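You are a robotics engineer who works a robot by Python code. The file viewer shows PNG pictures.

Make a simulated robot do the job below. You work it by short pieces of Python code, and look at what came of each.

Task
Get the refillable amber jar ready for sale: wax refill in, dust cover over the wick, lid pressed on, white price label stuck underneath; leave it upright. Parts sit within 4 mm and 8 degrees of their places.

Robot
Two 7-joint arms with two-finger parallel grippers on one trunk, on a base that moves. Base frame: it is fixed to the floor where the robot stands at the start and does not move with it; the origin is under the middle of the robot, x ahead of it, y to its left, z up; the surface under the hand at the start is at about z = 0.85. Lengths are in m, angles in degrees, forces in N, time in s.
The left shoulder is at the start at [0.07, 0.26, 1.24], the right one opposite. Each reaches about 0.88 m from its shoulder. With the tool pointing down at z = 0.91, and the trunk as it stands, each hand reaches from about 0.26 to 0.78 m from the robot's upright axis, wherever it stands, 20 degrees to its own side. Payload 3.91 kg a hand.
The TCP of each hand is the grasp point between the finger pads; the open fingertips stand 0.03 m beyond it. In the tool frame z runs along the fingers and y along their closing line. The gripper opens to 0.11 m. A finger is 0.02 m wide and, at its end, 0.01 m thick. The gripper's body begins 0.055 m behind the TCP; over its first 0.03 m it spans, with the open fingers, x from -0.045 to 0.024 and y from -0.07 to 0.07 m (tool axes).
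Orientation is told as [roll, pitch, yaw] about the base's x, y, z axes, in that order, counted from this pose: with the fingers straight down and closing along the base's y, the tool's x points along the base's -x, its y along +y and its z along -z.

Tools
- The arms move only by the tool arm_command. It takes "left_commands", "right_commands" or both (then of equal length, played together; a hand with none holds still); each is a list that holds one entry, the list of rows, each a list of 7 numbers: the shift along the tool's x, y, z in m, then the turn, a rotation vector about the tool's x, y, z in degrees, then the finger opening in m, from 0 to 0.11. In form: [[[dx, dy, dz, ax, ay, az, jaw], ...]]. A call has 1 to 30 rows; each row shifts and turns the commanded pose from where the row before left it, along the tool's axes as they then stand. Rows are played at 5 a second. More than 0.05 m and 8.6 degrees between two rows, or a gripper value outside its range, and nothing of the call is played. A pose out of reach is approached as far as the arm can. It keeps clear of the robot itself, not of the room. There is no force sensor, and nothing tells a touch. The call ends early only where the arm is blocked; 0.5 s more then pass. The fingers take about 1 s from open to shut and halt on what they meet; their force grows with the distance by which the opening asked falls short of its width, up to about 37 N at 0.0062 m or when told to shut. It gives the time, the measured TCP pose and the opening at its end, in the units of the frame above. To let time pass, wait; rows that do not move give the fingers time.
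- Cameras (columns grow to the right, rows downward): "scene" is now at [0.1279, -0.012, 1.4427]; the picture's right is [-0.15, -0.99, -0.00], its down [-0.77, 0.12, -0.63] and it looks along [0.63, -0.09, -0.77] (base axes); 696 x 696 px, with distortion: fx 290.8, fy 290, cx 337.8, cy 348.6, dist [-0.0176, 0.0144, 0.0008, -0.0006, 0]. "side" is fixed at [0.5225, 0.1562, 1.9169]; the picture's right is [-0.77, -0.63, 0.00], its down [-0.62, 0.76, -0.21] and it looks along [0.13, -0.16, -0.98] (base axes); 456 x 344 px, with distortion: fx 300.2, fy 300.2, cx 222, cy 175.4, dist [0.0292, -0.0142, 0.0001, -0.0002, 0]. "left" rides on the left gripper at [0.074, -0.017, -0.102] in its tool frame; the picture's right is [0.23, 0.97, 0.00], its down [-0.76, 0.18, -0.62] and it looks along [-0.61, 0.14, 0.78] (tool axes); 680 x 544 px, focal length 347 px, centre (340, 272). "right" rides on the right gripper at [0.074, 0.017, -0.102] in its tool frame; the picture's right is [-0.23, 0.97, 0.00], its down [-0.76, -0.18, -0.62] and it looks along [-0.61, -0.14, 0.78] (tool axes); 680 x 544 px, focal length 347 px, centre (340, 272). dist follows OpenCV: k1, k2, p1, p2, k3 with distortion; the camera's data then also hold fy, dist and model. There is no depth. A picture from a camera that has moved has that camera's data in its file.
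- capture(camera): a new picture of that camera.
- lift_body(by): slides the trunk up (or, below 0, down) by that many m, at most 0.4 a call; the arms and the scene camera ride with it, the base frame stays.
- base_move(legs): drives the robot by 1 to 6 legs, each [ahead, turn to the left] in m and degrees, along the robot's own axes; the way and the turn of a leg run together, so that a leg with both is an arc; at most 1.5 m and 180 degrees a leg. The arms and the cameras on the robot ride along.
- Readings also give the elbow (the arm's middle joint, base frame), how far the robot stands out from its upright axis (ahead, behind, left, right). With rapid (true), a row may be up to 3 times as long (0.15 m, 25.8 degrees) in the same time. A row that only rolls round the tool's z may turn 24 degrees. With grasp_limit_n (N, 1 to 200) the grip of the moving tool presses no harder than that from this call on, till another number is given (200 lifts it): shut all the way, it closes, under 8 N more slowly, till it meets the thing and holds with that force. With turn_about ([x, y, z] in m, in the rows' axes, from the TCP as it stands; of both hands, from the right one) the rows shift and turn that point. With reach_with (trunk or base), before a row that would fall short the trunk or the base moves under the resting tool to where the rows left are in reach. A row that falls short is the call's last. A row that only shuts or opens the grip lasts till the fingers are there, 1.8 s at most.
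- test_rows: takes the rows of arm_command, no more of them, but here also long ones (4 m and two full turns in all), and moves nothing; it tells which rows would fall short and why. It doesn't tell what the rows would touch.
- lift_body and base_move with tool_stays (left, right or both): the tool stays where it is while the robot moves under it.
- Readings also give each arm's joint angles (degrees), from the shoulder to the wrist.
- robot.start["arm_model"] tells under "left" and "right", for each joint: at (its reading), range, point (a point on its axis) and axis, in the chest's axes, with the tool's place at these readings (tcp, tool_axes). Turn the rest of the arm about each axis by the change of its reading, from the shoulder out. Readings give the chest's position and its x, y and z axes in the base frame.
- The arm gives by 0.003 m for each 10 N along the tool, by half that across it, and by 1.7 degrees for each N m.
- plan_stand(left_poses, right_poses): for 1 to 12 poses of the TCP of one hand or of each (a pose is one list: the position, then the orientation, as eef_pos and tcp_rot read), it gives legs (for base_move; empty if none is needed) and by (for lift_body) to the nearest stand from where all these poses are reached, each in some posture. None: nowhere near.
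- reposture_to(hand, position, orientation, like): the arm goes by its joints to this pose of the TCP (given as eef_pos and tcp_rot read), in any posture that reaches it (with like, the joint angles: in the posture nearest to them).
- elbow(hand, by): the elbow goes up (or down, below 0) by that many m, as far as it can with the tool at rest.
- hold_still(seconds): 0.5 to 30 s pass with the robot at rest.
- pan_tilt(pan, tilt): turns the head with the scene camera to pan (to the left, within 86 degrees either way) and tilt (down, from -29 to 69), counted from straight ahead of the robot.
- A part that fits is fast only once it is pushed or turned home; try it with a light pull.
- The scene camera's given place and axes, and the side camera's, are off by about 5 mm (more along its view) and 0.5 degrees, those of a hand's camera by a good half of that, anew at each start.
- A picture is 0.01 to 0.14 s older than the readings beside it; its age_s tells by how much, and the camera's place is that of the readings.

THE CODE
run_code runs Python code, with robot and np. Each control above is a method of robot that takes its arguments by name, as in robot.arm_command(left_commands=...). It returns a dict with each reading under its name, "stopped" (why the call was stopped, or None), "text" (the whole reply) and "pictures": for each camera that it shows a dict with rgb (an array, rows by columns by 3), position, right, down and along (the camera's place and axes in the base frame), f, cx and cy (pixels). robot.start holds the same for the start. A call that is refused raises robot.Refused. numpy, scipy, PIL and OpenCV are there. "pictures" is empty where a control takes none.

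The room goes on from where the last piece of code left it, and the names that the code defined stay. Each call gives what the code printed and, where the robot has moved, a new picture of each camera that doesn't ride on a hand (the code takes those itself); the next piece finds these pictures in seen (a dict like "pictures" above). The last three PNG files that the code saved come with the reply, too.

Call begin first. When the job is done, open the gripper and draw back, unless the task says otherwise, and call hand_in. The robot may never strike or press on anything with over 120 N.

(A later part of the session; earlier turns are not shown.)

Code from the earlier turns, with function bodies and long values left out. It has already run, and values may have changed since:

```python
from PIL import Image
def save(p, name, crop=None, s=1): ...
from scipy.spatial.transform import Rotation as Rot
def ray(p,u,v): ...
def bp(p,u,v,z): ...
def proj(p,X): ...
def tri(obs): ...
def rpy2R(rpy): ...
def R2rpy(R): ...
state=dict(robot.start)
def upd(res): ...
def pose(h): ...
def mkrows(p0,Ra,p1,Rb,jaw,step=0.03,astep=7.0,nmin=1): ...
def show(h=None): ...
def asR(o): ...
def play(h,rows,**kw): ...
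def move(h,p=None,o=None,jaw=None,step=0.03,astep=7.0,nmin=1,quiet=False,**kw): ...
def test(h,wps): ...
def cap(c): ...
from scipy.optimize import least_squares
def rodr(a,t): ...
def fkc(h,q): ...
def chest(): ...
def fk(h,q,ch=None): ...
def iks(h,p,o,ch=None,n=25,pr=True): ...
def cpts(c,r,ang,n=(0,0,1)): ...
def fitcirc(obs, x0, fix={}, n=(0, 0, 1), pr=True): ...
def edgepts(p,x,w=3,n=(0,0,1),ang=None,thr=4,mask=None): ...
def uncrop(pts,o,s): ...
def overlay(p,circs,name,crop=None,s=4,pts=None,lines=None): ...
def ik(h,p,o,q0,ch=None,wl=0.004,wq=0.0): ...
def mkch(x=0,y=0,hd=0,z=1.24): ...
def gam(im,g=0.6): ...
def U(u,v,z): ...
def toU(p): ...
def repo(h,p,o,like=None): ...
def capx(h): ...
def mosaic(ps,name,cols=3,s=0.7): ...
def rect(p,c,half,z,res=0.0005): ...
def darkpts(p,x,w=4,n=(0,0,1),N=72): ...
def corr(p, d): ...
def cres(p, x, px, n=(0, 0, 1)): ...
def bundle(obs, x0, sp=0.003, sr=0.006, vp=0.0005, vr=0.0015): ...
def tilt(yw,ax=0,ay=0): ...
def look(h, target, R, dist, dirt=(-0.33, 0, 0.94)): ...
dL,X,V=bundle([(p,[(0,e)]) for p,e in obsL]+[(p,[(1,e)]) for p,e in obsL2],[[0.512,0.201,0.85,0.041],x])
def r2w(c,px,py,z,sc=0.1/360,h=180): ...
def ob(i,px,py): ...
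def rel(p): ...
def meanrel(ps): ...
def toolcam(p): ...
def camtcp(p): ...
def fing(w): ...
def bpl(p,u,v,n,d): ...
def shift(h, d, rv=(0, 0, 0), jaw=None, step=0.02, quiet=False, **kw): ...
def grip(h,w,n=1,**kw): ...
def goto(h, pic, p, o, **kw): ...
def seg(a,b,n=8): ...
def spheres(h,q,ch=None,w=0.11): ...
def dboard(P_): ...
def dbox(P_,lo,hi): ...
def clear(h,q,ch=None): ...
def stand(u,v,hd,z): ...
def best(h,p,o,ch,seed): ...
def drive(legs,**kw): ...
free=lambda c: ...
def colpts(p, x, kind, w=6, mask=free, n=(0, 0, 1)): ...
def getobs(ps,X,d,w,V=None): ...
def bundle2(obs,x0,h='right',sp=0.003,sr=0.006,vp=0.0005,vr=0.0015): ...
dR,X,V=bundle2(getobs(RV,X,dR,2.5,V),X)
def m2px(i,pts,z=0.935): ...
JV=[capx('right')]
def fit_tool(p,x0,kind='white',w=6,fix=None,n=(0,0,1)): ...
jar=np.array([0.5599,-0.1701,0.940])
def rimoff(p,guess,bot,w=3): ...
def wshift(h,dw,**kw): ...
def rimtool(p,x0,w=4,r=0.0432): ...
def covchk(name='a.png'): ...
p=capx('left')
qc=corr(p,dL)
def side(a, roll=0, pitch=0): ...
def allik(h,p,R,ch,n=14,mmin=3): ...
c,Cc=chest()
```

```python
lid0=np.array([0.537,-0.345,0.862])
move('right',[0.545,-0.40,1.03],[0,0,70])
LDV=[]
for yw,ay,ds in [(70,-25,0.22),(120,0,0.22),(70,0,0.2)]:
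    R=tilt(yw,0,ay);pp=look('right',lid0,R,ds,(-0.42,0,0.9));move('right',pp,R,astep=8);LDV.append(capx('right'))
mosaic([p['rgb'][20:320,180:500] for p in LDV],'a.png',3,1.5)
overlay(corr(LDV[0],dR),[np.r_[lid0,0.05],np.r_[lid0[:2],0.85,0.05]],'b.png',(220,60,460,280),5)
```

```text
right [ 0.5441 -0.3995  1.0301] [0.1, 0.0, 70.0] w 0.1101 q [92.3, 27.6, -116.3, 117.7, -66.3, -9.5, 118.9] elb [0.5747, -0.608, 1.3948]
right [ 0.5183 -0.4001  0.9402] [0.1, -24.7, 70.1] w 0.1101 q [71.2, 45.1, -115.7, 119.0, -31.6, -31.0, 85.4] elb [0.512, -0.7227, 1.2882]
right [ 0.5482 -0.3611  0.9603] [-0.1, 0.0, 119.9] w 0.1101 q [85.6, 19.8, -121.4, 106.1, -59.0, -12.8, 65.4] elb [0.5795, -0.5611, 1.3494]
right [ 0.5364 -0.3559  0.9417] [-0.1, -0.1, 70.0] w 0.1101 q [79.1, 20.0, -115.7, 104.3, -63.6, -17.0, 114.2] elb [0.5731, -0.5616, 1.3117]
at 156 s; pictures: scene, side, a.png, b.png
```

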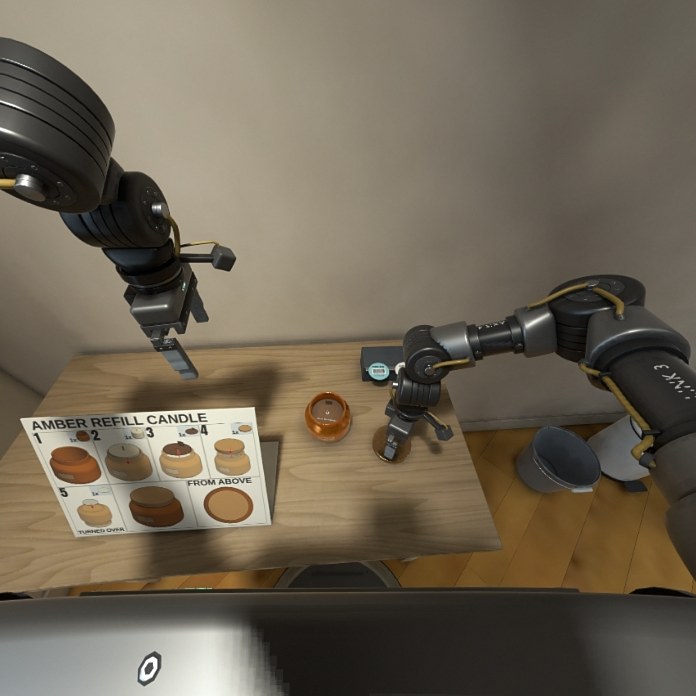

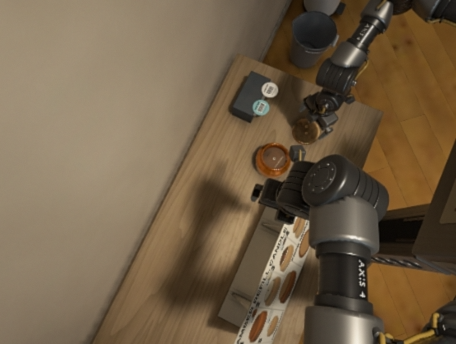

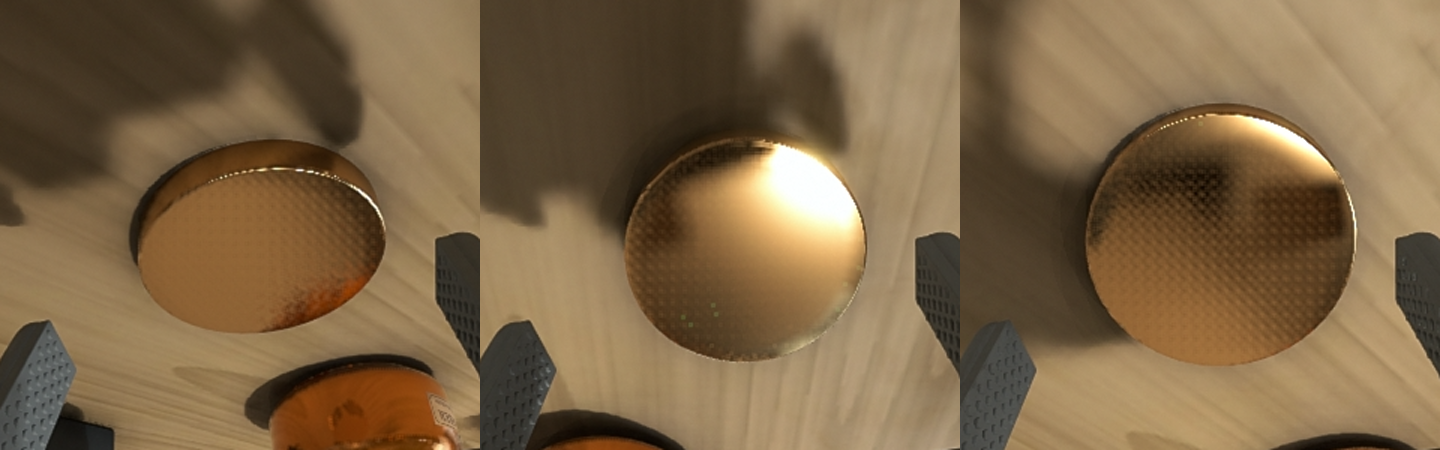

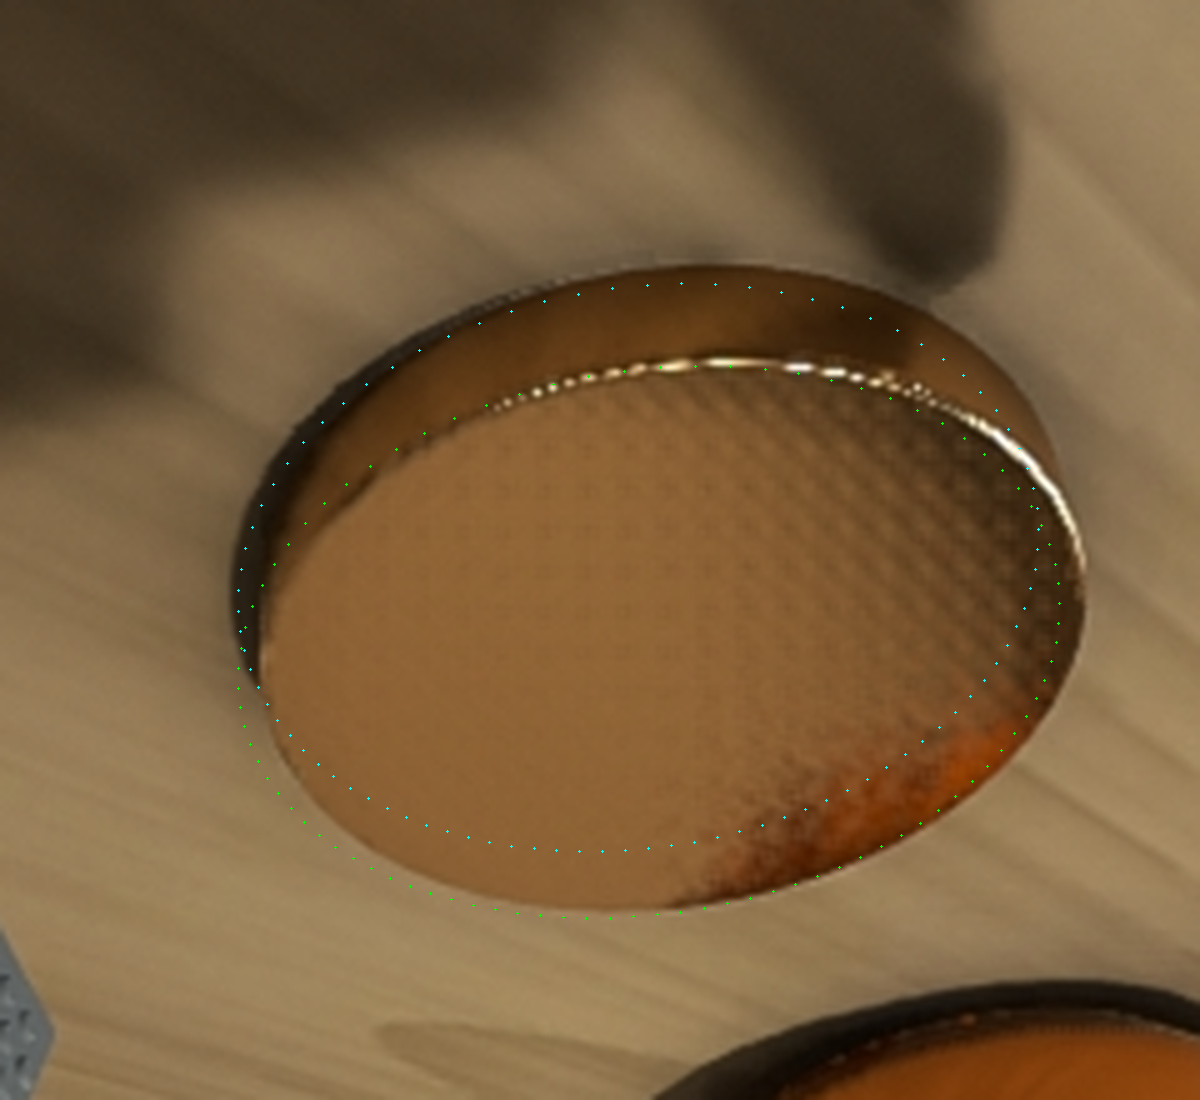

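```python
def cylfit(pics,x0,zb,w=(6,2),fix={},thr=6,pr=True):
    # x=[cx,cy,ztop,r]; near arc at the bottom, far arc at the top
    x=np.array(x0,float);fr=[i for i in range(4) if i not in fix]
    for ww in w:
        E=[]
        for q in pics:
            d=q['position']-x[:3];a0=np.arctan2(d[1],d[0]);half=np.arccos(min(1,x[3]/np.hypot(*d[:2])))
            if zb is not None: E.append((q,'b',edgepts(q,[x[0],x[1],zb,x[3]],ww,ang=a0+np.linspace(-half*0.8,half*0.8,15),thr=thr)))
            E.append((q,'t',edgepts(q,x,ww,ang=a0+np.linspace(half*1.2,2*np.pi-half*1.2,50),thr=thr)))
        def f(y):
            xx=x.copy();xx[fr]=y
            return np.concatenate([cres(q,np.array([xx[0],xx[1],zb if k=='b' else xx[2],xx[3]]),e) for q,k,e in E if len(e)])
        s=least_squares(f,x[fr],loss='soft_l1',f_scale=0.4,x_scale=0.001);x[fr]=s.x
    if pr: print('cyl',x,np.sqrt(np.mean(s.fun**2)).round(2),len(s.fun))
    return x
lid=cylfit([corr(p,dR) for p in LDV],[0.535,-0.344,0.863,0.05],0.85)
for p in LDV: cylfit([corr(p,dR)],lid,0.85,fix={2:0})
overlay(corr(LDV[2],dR),[lid,np.r_[lid[:2],0.85,lid[3]]],'b.png',(230,60,470,290),5)
```

```text
cyl [ 0.534  -0.3451  0.8627  0.0493] 0.63 162
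cyl [ 0.5334 -0.3454  0.8627  0.0498] 0.23 59
cyl [ 0.5338 -0.344   0.8627  0.0485] 0.97 63
cyl [ 0.5341 -0.3454  0.8627  0.0493] 0.53 58
at 156 s; pictures: b.png
```

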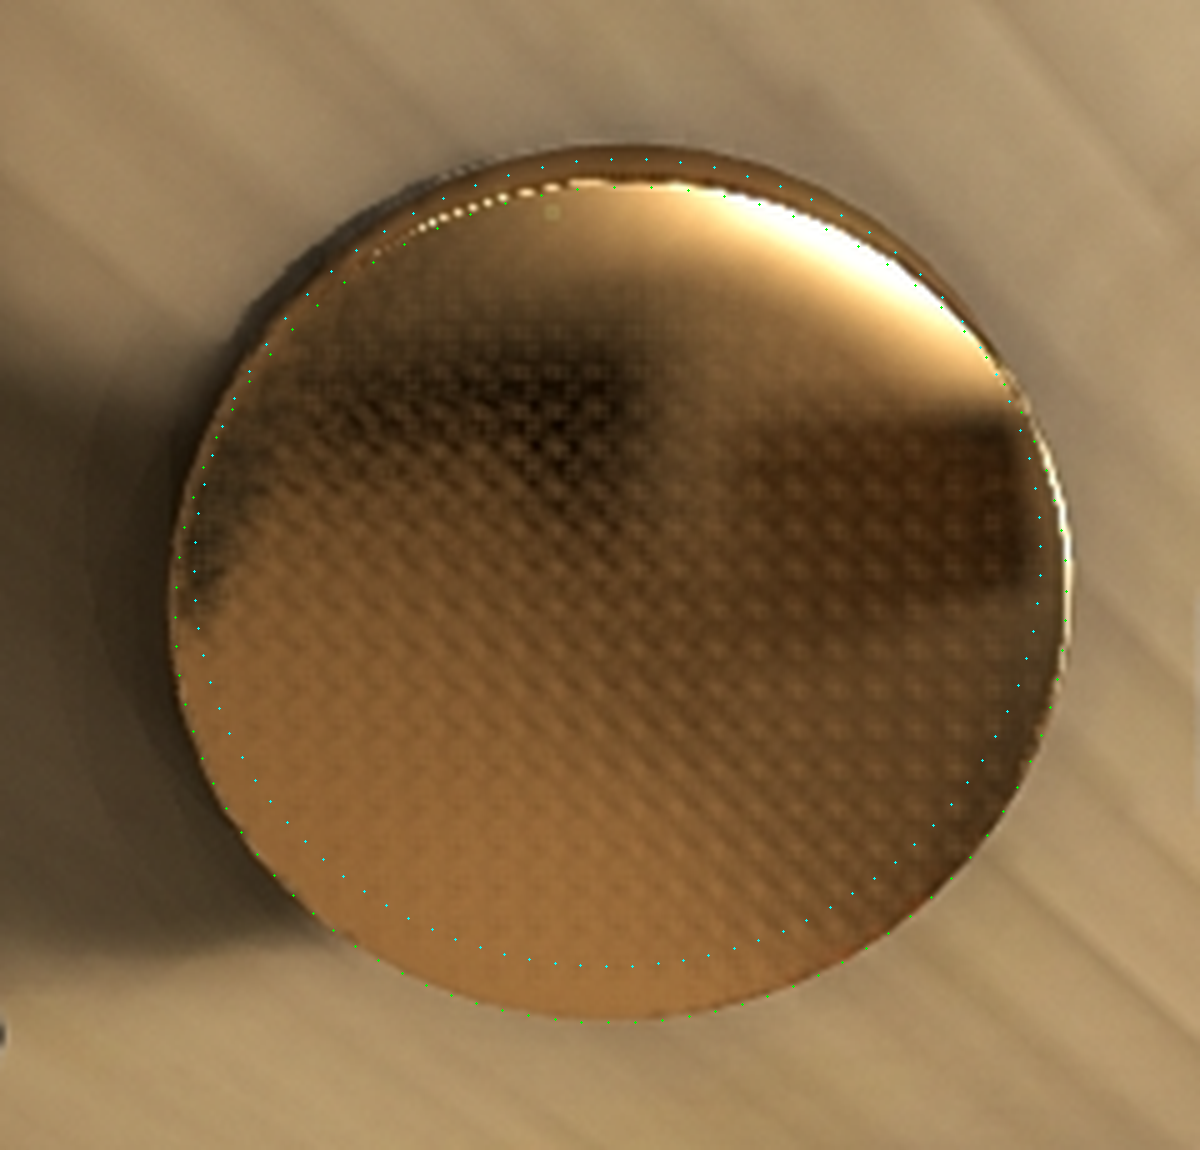

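```python
lid=np.array([0.5333,-0.3455,0.863,0.0498])
goto('right',LDV[2],[lid[0],lid[1],0.898],[0,0,70],step=0.012)
def lidtool(p,g,name='a.png',w=4):
    qt=toolcam(p);x=np.array(g,float)
    for ww in (w,2):
        ang=np.radians(np.r_[np.arange(40,62,3),np.arange(120,241,4),np.arange(298,322,3)])
        e=edgepts(qt,x,ww,ang=ang,thr=6);e2=edgepts(qt,x+[0,0,0.013,0],ww,ang=np.radians(np.arange(-25,45,3)),thr=6)
        s=least_squares(lambda y:np.r_[cres(qt,np.r_[y,x[3]],e),cres(qt,np.r_[y+[0,0,0.013],x[3]],e2)],x[:3],loss='soft_l1',f_scale=0.4,x_scale=0.001);x[:3]=s.x
    print('lid tool',x,np.sqrt(np.mean(s.fun**2)).round(2))
    if name: overlay(qt,[x,x+[0,0,0.013,0]],name,(170,60,510,360),3.5,pts=np.vstack([e,e2]))
    return x
p=capx('right');t,R=camtcp(p);print(t,R2rpy(R));lt=lidtool(p,np.r_[R.T@(lid[:3]-t),lid[3]])
```

```text
right [ 0.5338 -0.3448  0.8974] [-0.1, 0.0, 70.0] w 0.1101 q [74.8, 17.2, -117.6, 97.5, -59.8, -18.4, 110.4] elb [0.5695, -0.5426, 1.2826]
[ 0.5341 -0.3448  0.8983] [ 0.0195  0.1299 69.7808]
lid tool [ 0.0007 -0.0003  0.0357  0.0498] 0.36
at 157 s; pictures: scene, side, a.png
```

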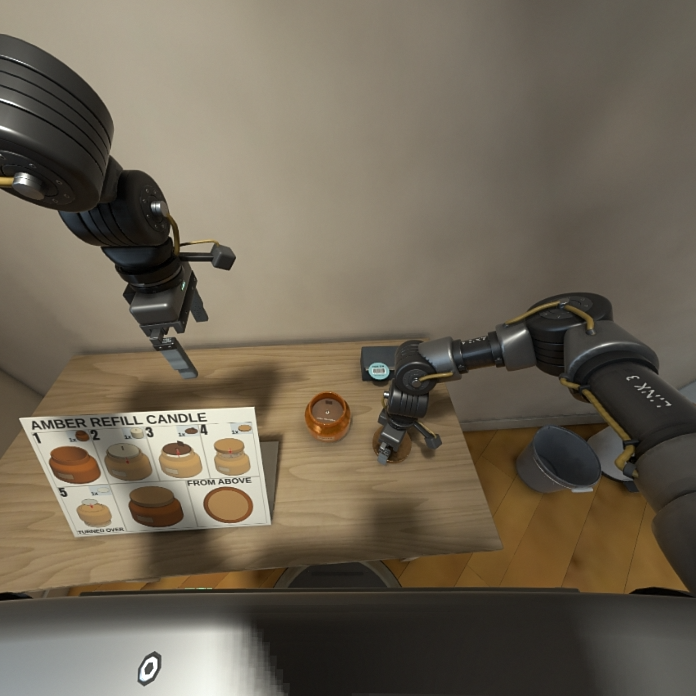

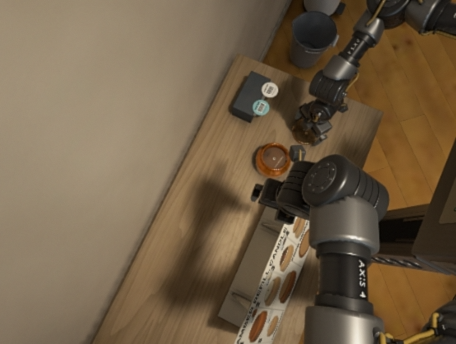

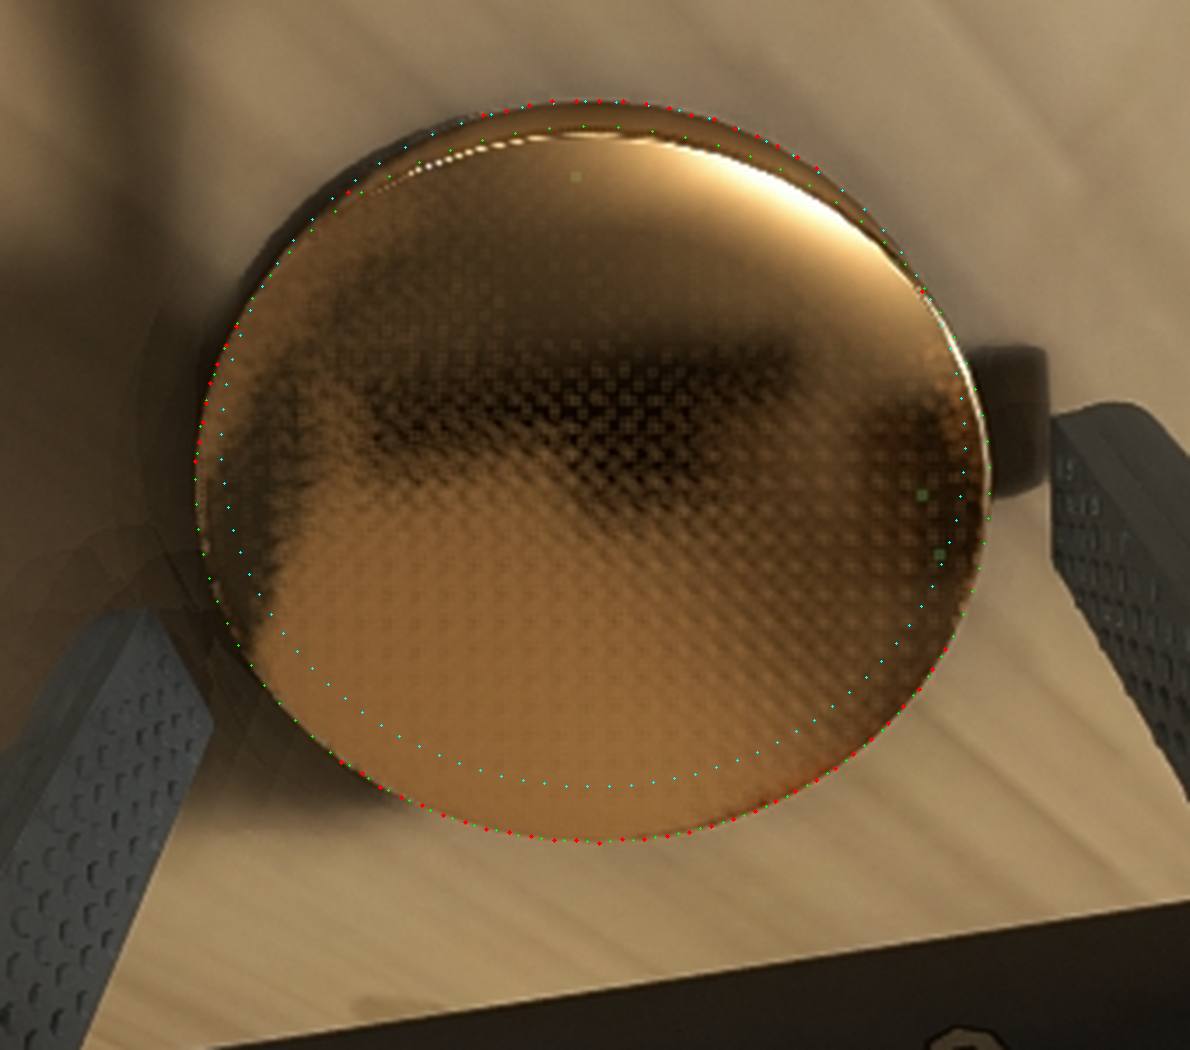

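```python
shift('right',[0.0006,-0.0002,0.0165],step=0.004)
grip('right',0.103)
grip('right',0.085,grasp_limit_n=25)
shift('right',[0,0,-0.02],step=0.005)
p=capx('right');lt=lidtool(p,[0,0,0.019,0.0498])
```

```text
right [ 0.5323 -0.3448  0.8811] [0.0, 0.0, 70.0] w 0.1101 q [72.9, 16.9, -118.1, 94.9, -58.1, -19.0, 108.2] elb [0.5638, -0.5415, 1.2693]
right [ 0.5325 -0.3447  0.8809] [0.0, 0.0, 70.0] w 0.1028 q [72.9, 16.9, -118.1, 94.8, -58.1, -19.0, 108.1] elb [0.5638, -0.5415, 1.2693]
right [ 0.5323 -0.3447  0.8812] [-0.3, -0.1, 70.0] w 0.1013 q [72.9, 16.9, -118.1, 95.1, -58.1, -19.5, 108.3] elb [0.5631, -0.5443, 1.2694]
right [ 0.5314 -0.3471  0.9007] [-0.4, -0.2, 69.9] w 0.1013 q [75.3, 17.5, -118.1, 98.6, -59.5, -19.0, 111.1] elb [0.5686, -0.5467, 1.2869]
lid tool [-0.0001 -0.0003  0.0185  0.0498] 0.25
at 161 s; pictures: scene, side, a.png
```

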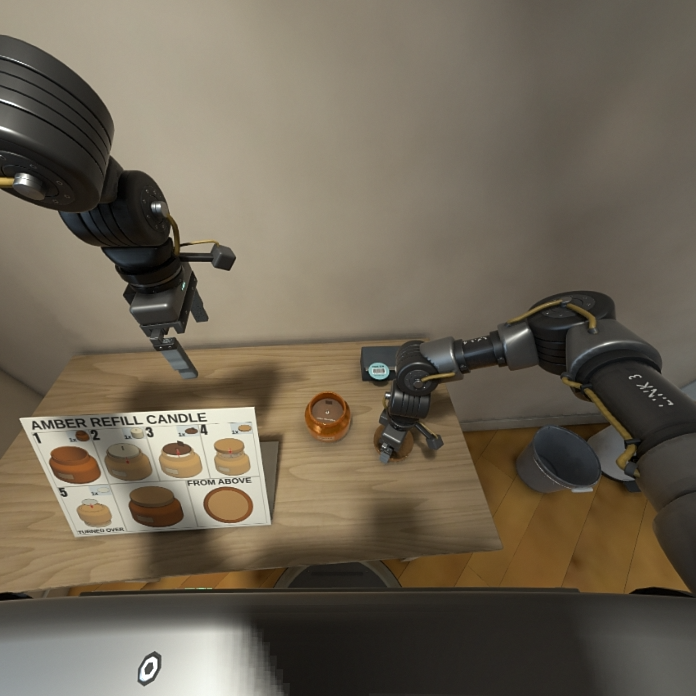

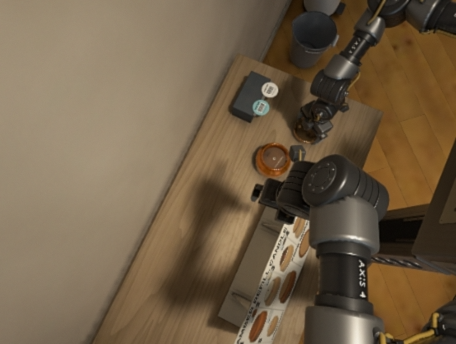

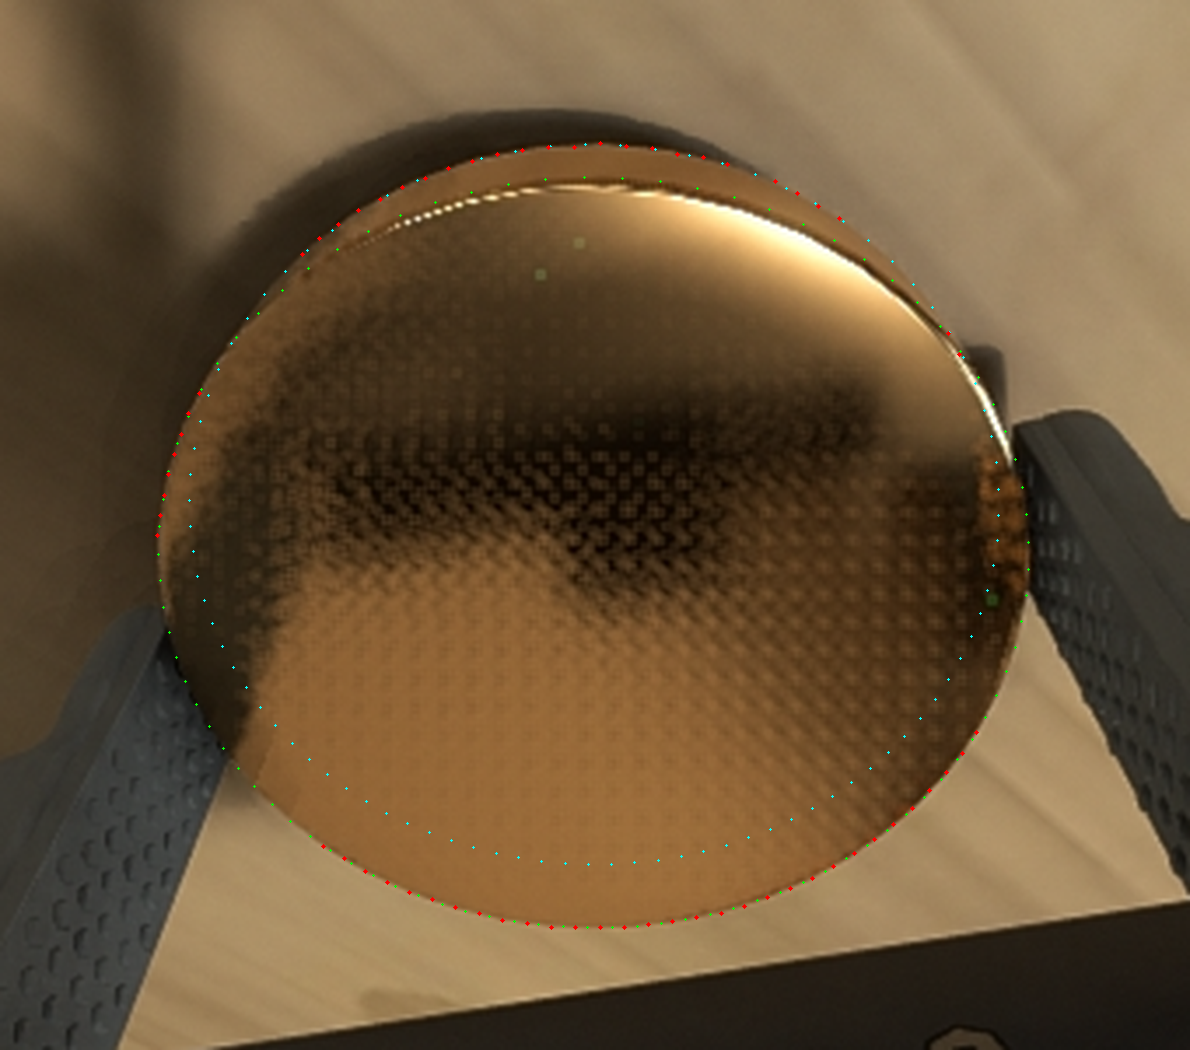

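```python
lidT=lt.copy();Rg=rpy2R([0,0,70])
move('right',[0.535,-0.33,1.02],Rg,step=0.02,quiet=True)
move('right',np.array([jar[0],jar[1],1.09])-Rg[:,0]*0.025,Rg,step=0.02)
p=capx('right');t,R=camtcp(p);JP=p
qc=corr(p,dR)
xr=rimtool(p,R.T@(jar-t));print(t+R@xr[:3])
overlay(toolcam(p),[xr,xr+[0,0,0,0.0036]],'a.png',(220,0,460,200),5)
```

```text
right [ 0.5699 -0.1432  1.0917] [0.0, -0.1, 70.3] w 0.1013 q [95.9, -9.1, -109.6, 77.7, -71.0, 9.9, 118.6] elb [0.5479, -0.3683, 1.4265]
[ 0.5583 -0.1687  0.9494]
at 166 s; pictures: scene, side, a.png
```

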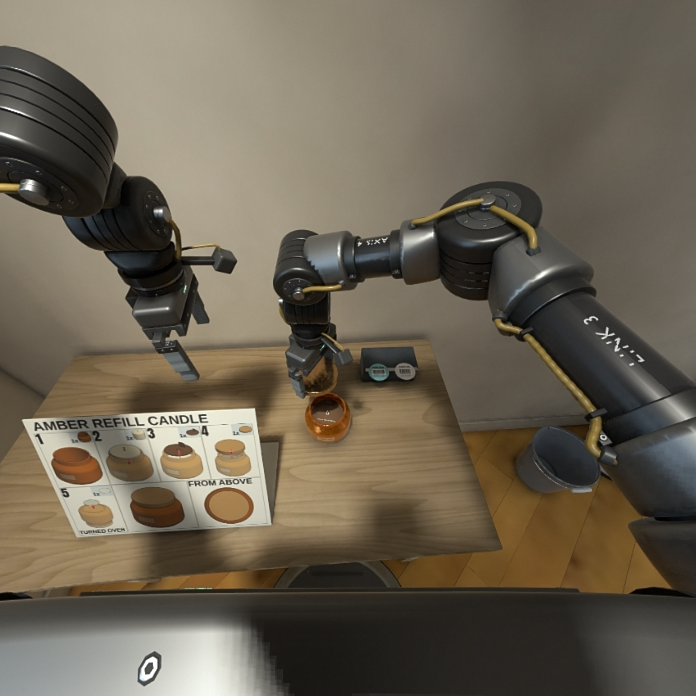

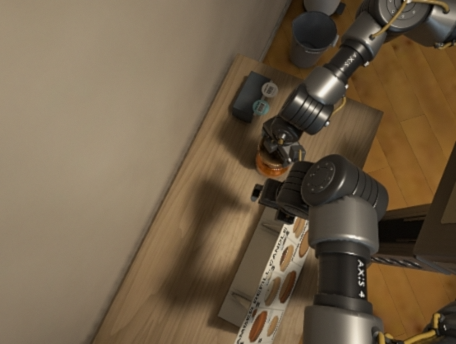

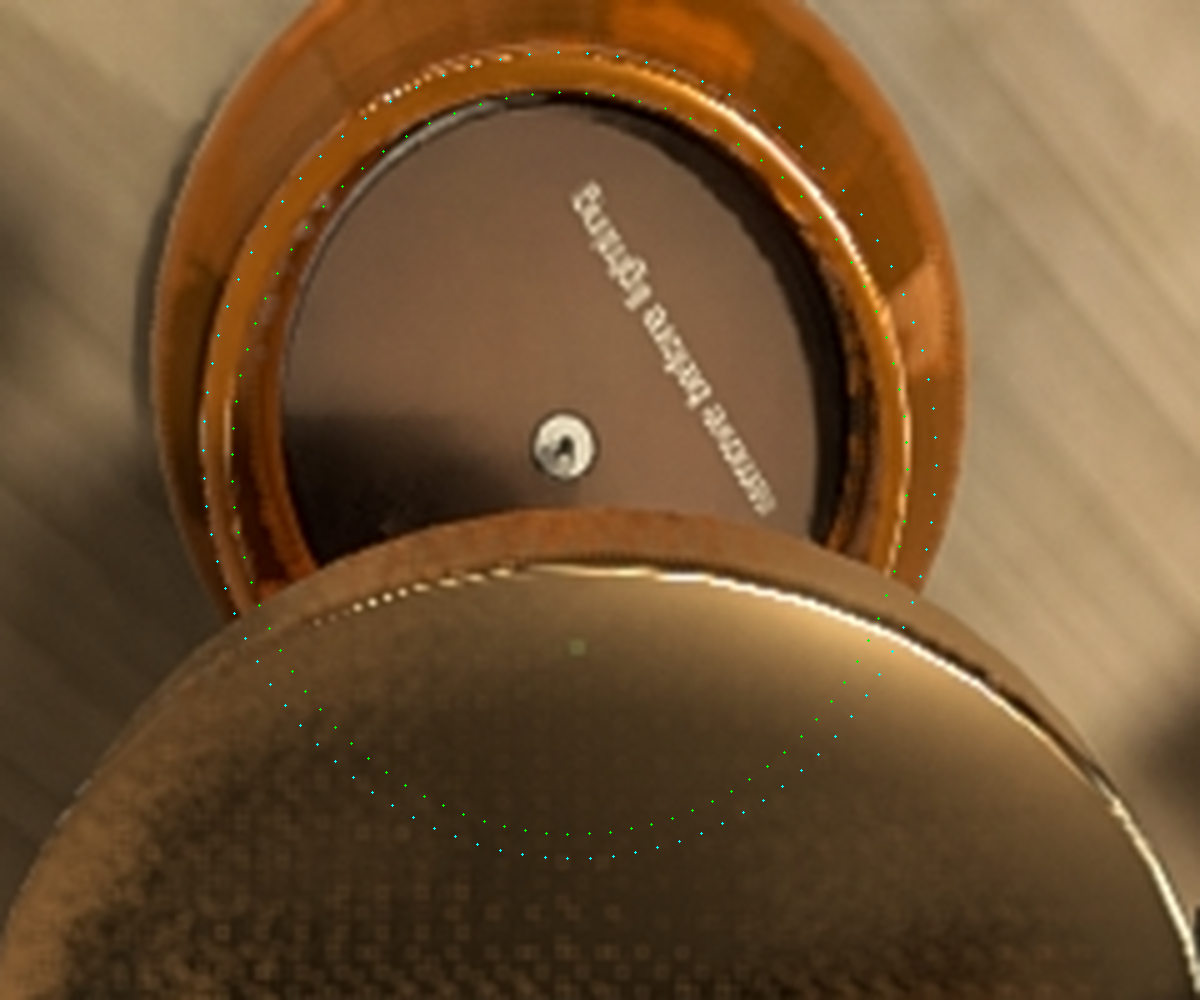

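```python
print(bp(corr(JP,dR),*uncrop([(564,447)],(220,0),5)[0],0.913))
goto('right',JP,jar+[0,0,0.03]-Rg@(lidT[:3]+[0,0,0.013]),Rg,step=0.015)
p=capx('right')
goto('right',p,jar+[0,0,0.008]-Rg@(lidT[:3]+[0,0,0.013]),Rg,step=0.005)
p=capx('right');t,R=camtcp(p);print('lid bottom',t+R@(lidT[:3]+[0,0,0.013]),R2rpy(R))
lidtool(p,lidT,None)
overlay(corr(p,dR),[np.r_[jar[:2],0.922,0.0468],np.r_[jar[:2],0.898,0.06],np.r_[jar,0.0468]],'a.png',(190,30,490,260),4)
```

```text
[ 0.5593 -0.1697  0.913 ]
right [ 0.5604 -0.1691  1.0004] [0.0, 0.1, 69.8] w 0.1013 q [86.9, -6.8, -113.5, 78.3, -66.7, 1.5, 117.6] elb [0.5549, -0.3866, 1.3606]
right [ 0.5601 -0.1722  0.9769] [0.0, 0.1, 69.8] w 0.1013 q [84.4, -6.9, -114.8, 76.4, -65.2, 0.1, 116.1] elb [0.5504, -0.384, 1.3388]
lid bottom [ 0.5609 -0.1714  0.947 ] [ 0.0763 -0.0504 69.8534]
lid tool [-0.0001 -0.0003  0.0186  0.0498] 0.48
at 169 s; pictures: scene, side, a.png
```

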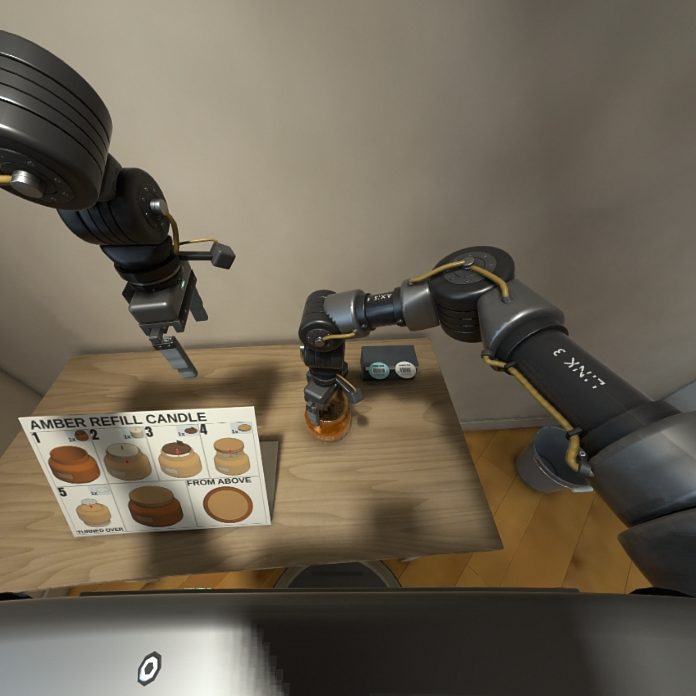

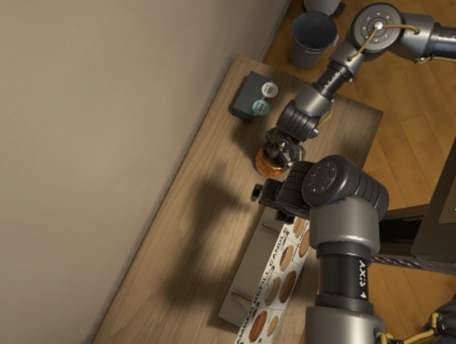

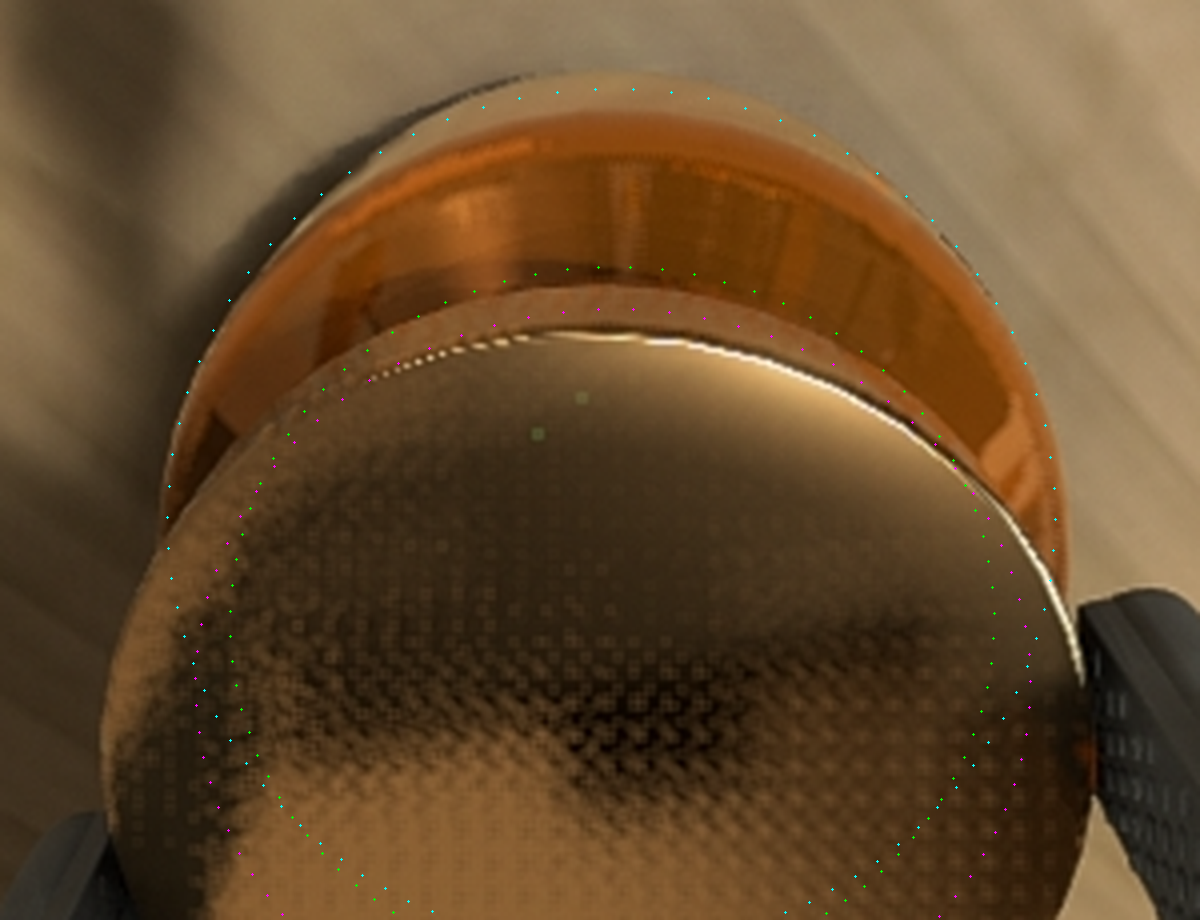

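```python
def shoulderpts(qc,c,z,r,w):
    d=qc['position']-c;a0=np.arctan2(d[1],d[0])
    return edgepts(qc,[c[0],c[1],z,r],w,ang=a0+np.radians(np.r_[np.arange(-85,-55,2),np.arange(-20,21,2),np.arange(56,86,2)]),thr=8)
qj=corr(JV[1],dR);cj=np.array([0.5603,-0.1697,0.94])
e=shoulderpts(qj,cj,0.903,0.0598,3);sh=fitcirc([(qj,e)],[cj[0],cj[1],0.903,0.0598],{0:0.5603,1:-0.1697})
overlay(qj,[sh],'b.png',(220,30,460,260),4,pts=e)
def lidoff(p,name='a.png'):
    qc=corr(p,dR);t,R=camtcp(p);x=np.r_[jar[:2],sh[2:]]
    for w in (4,2):
        e=shoulderpts(qc,x[:3],x[2],x[3],w);x=fitcirc([(qc,e)],x,{2:sh[2],3:sh[3]},pr=w==2)
    b=t+R@(lidT[:3]+[0,0,0.013]);d=np.r_[x[:2],0.94]-b;print('lid bottom',b,'to go (tool)',R.T@d,R2rpy(R))
    overlay(qc,[x],name,(170,30,510,330),3.5,pts=e);return R.T@d
d=lidoff(p)
```

```text
fit [ 0.5603 -0.1697  0.9038  0.0598] rms 0.48 n 51
fit [ 0.5605 -0.1689  0.9038  0.0598] rms 0.65 n 47
lid bottom [ 0.5609 -0.1714  0.947 ] to go (tool) [-0.0022  0.0012  0.007 ] [ 0.0763 -0.0504 69.8534]
at 169 s; pictures: b.png, a.png
```

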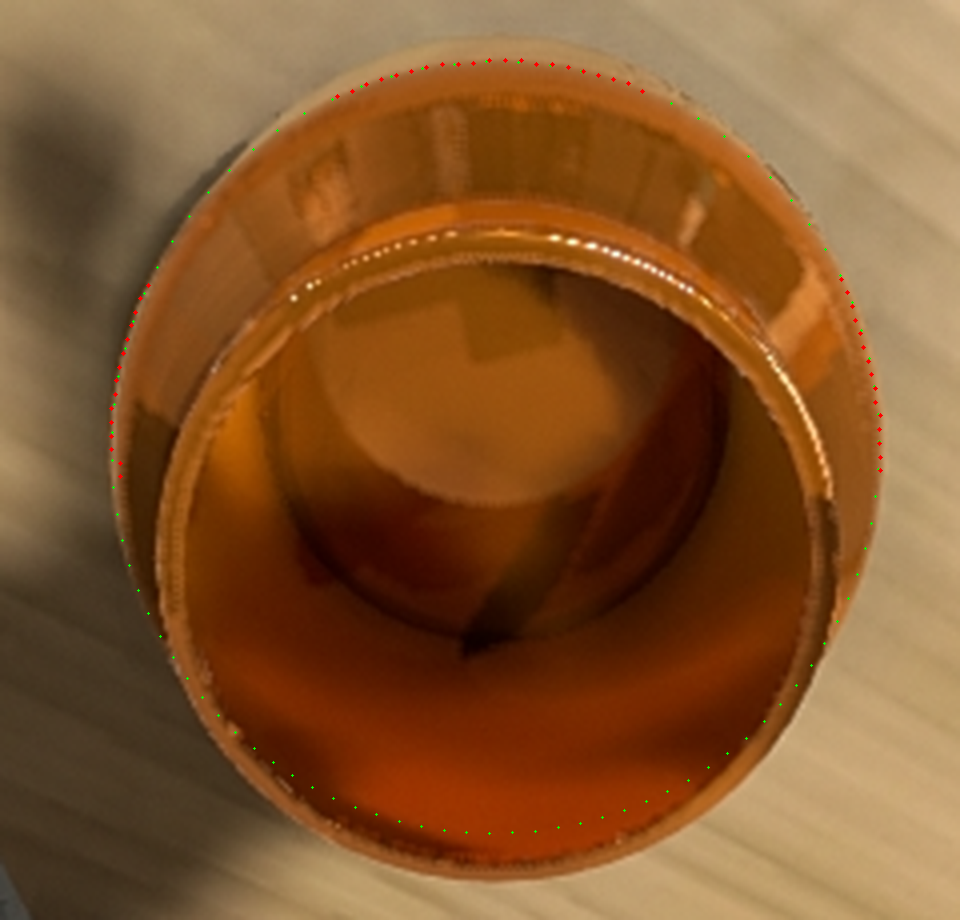

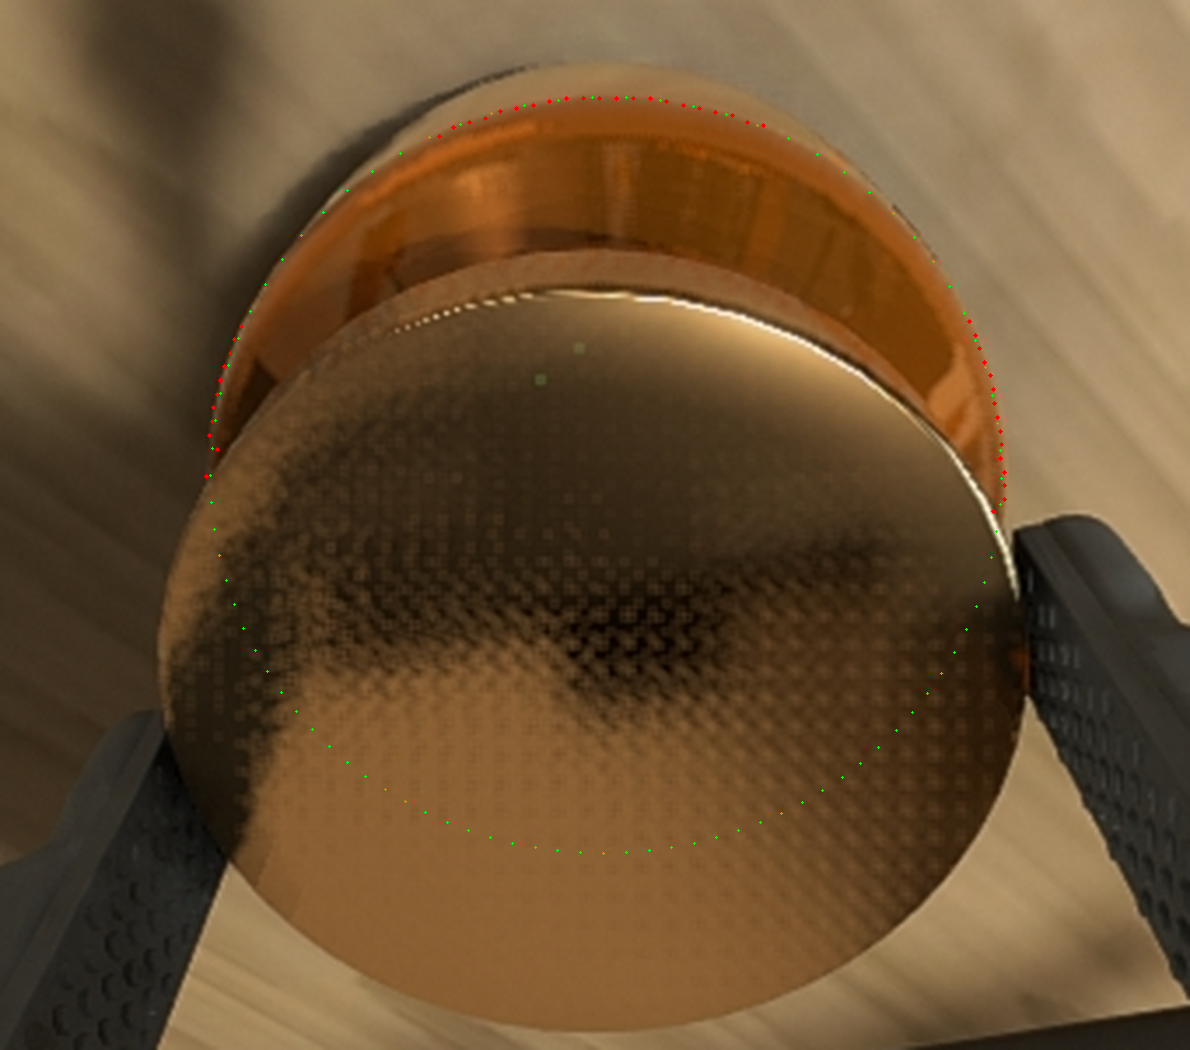

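```python
shift('right',[-0.0020,0.0011,0.004],step=0.002)
p=capx('right');d=lidoff(p)
```

```text
right [ 0.5608 -0.1688  0.9734] [0.0, 0.1, 69.8] w 0.1013 q [84.8, -7.9, -116.5, 75.7, -63.7, 1.1, 116.6] elb [0.5489, -0.38, 1.3437]
fit [ 0.5613 -0.17    0.9038  0.0598] rms 0.74 n 49
lid bottom [ 0.5609 -0.1692  0.942 ] to go (tool) [ 0.0006 -0.0006  0.002 ] [-0.0516  0.0632 70.0241]
at 170 s; pictures: scene, side, a.png
```

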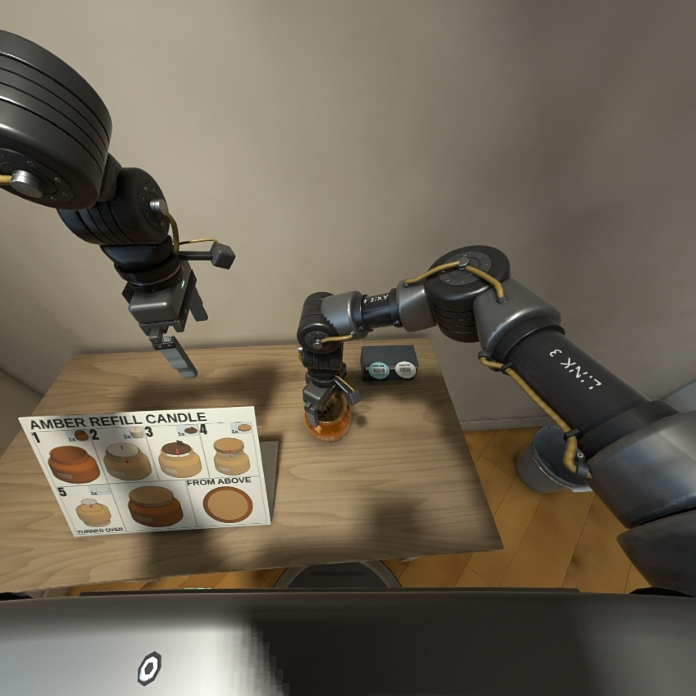

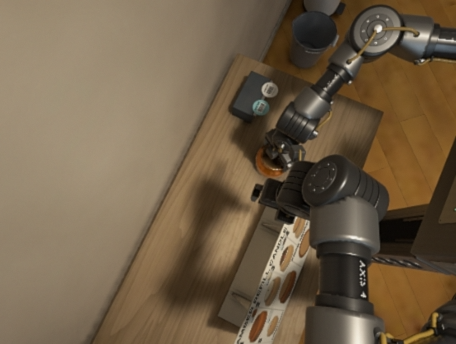

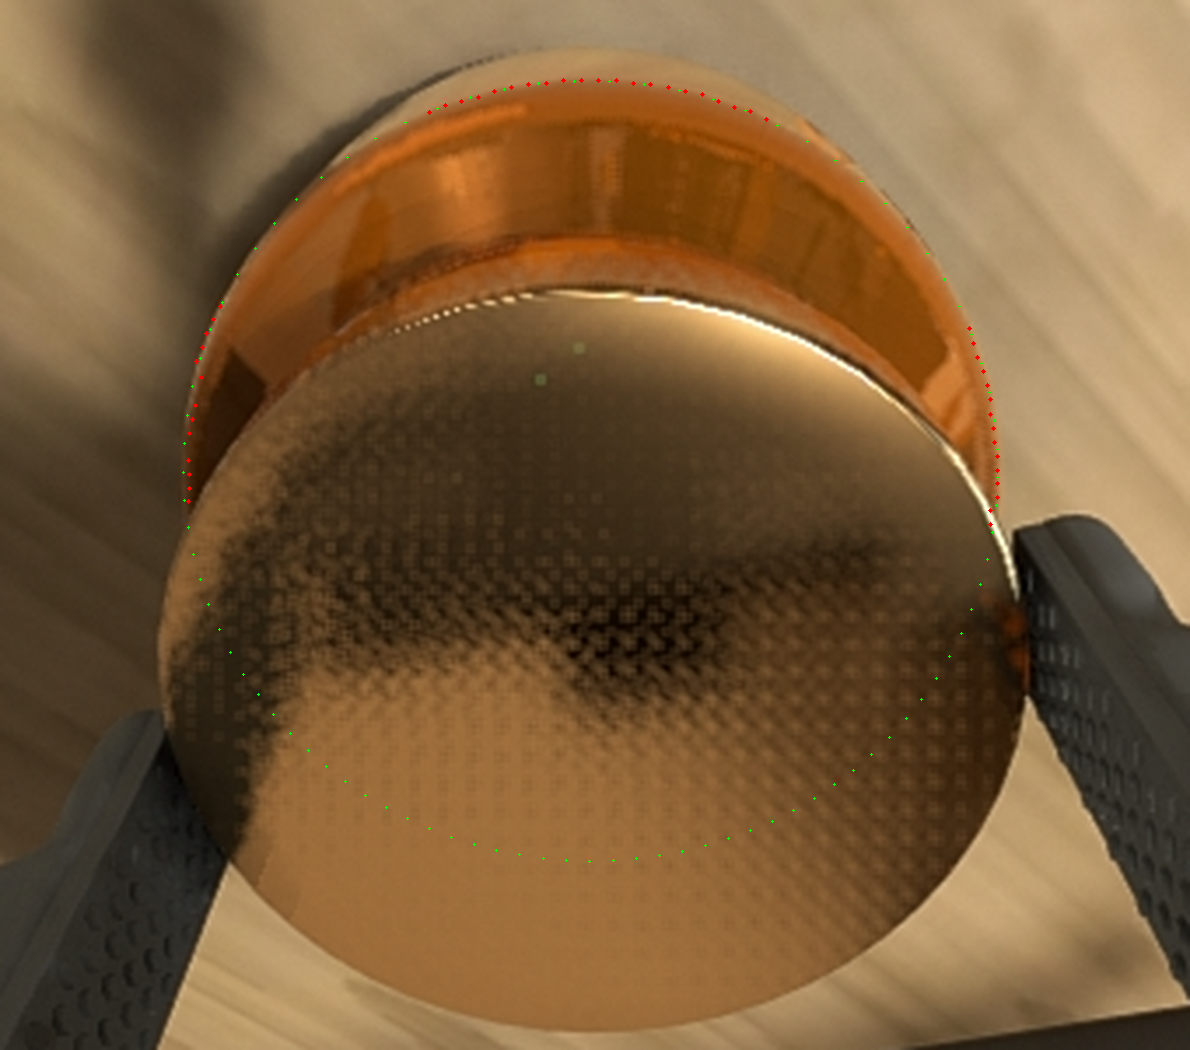

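```python
shift('right',[0.0004,-0.0004,0.0],quiet=True)
def lidtop(p,g):
    qt=toolcam(p);ang=np.radians(np.r_[np.arange(120,241,4),np.arange(-25,45,3)]);e=edgepts(qt,g,3,ang=ang,thr=6)
    return fitcirc([(qt,e)],g,{3:g[3]},pr=False)
print(lidtop(p,lidT))
for i in range(5):
    shift('right',[0,0,0.003],step=0.001,quiet=True)
    p=capx('right');t,R=camtcp(p);print(i,t,state['right_eef_pos'],state['right_tcp_rot'],state['right_gripper_width'],lidtop(p,lidT))
d=lidoff(p)
```

```text
[-0.0008 -0.0007  0.0192  0.0498]
0 [ 0.5587 -0.1691  0.9723] [0.5596, -0.1697, 0.9717] [0.1, 0.1, 69.8] 0.1013 [-0.0007 -0.0007  0.0191  0.0498]
1 [ 0.5598 -0.169   0.9689] [0.5592, -0.1695, 0.968] [0.1, 0.1, 69.8] 0.1013 [-0.0007 -0.0007  0.019   0.0498]
2 [ 0.5592 -0.1691  0.9642] [0.56, -0.1687, 0.9648] [0.0, 0.0, 69.8] 0.1013 [-0.0007 -0.0008  0.019   0.0498]
3 [ 0.5612 -0.17    0.962 ] [0.5599, -0.1686, 0.9627] [0.0, 0.0, 69.8] 0.1013 [-0.0006 -0.0008  0.019   0.0498]
4 [ 0.5593 -0.1698  0.9595] [0.5604, -0.1687, 0.9603] [0.0, 0.0, 69.9] 0.1013 [-0.0008 -0.0007  0.0192  0.0498]
fit [ 0.56   -0.1705  0.9038  0.0598] rms 0.68 n 43
lid bottom [ 0.5595 -0.1698  0.928 ] to go (tool) [ 0.0005 -0.0007 -0.012 ] [ 0.0721 -0.0067 69.9629]
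at 175 s; pictures: scene, side, a.png
```

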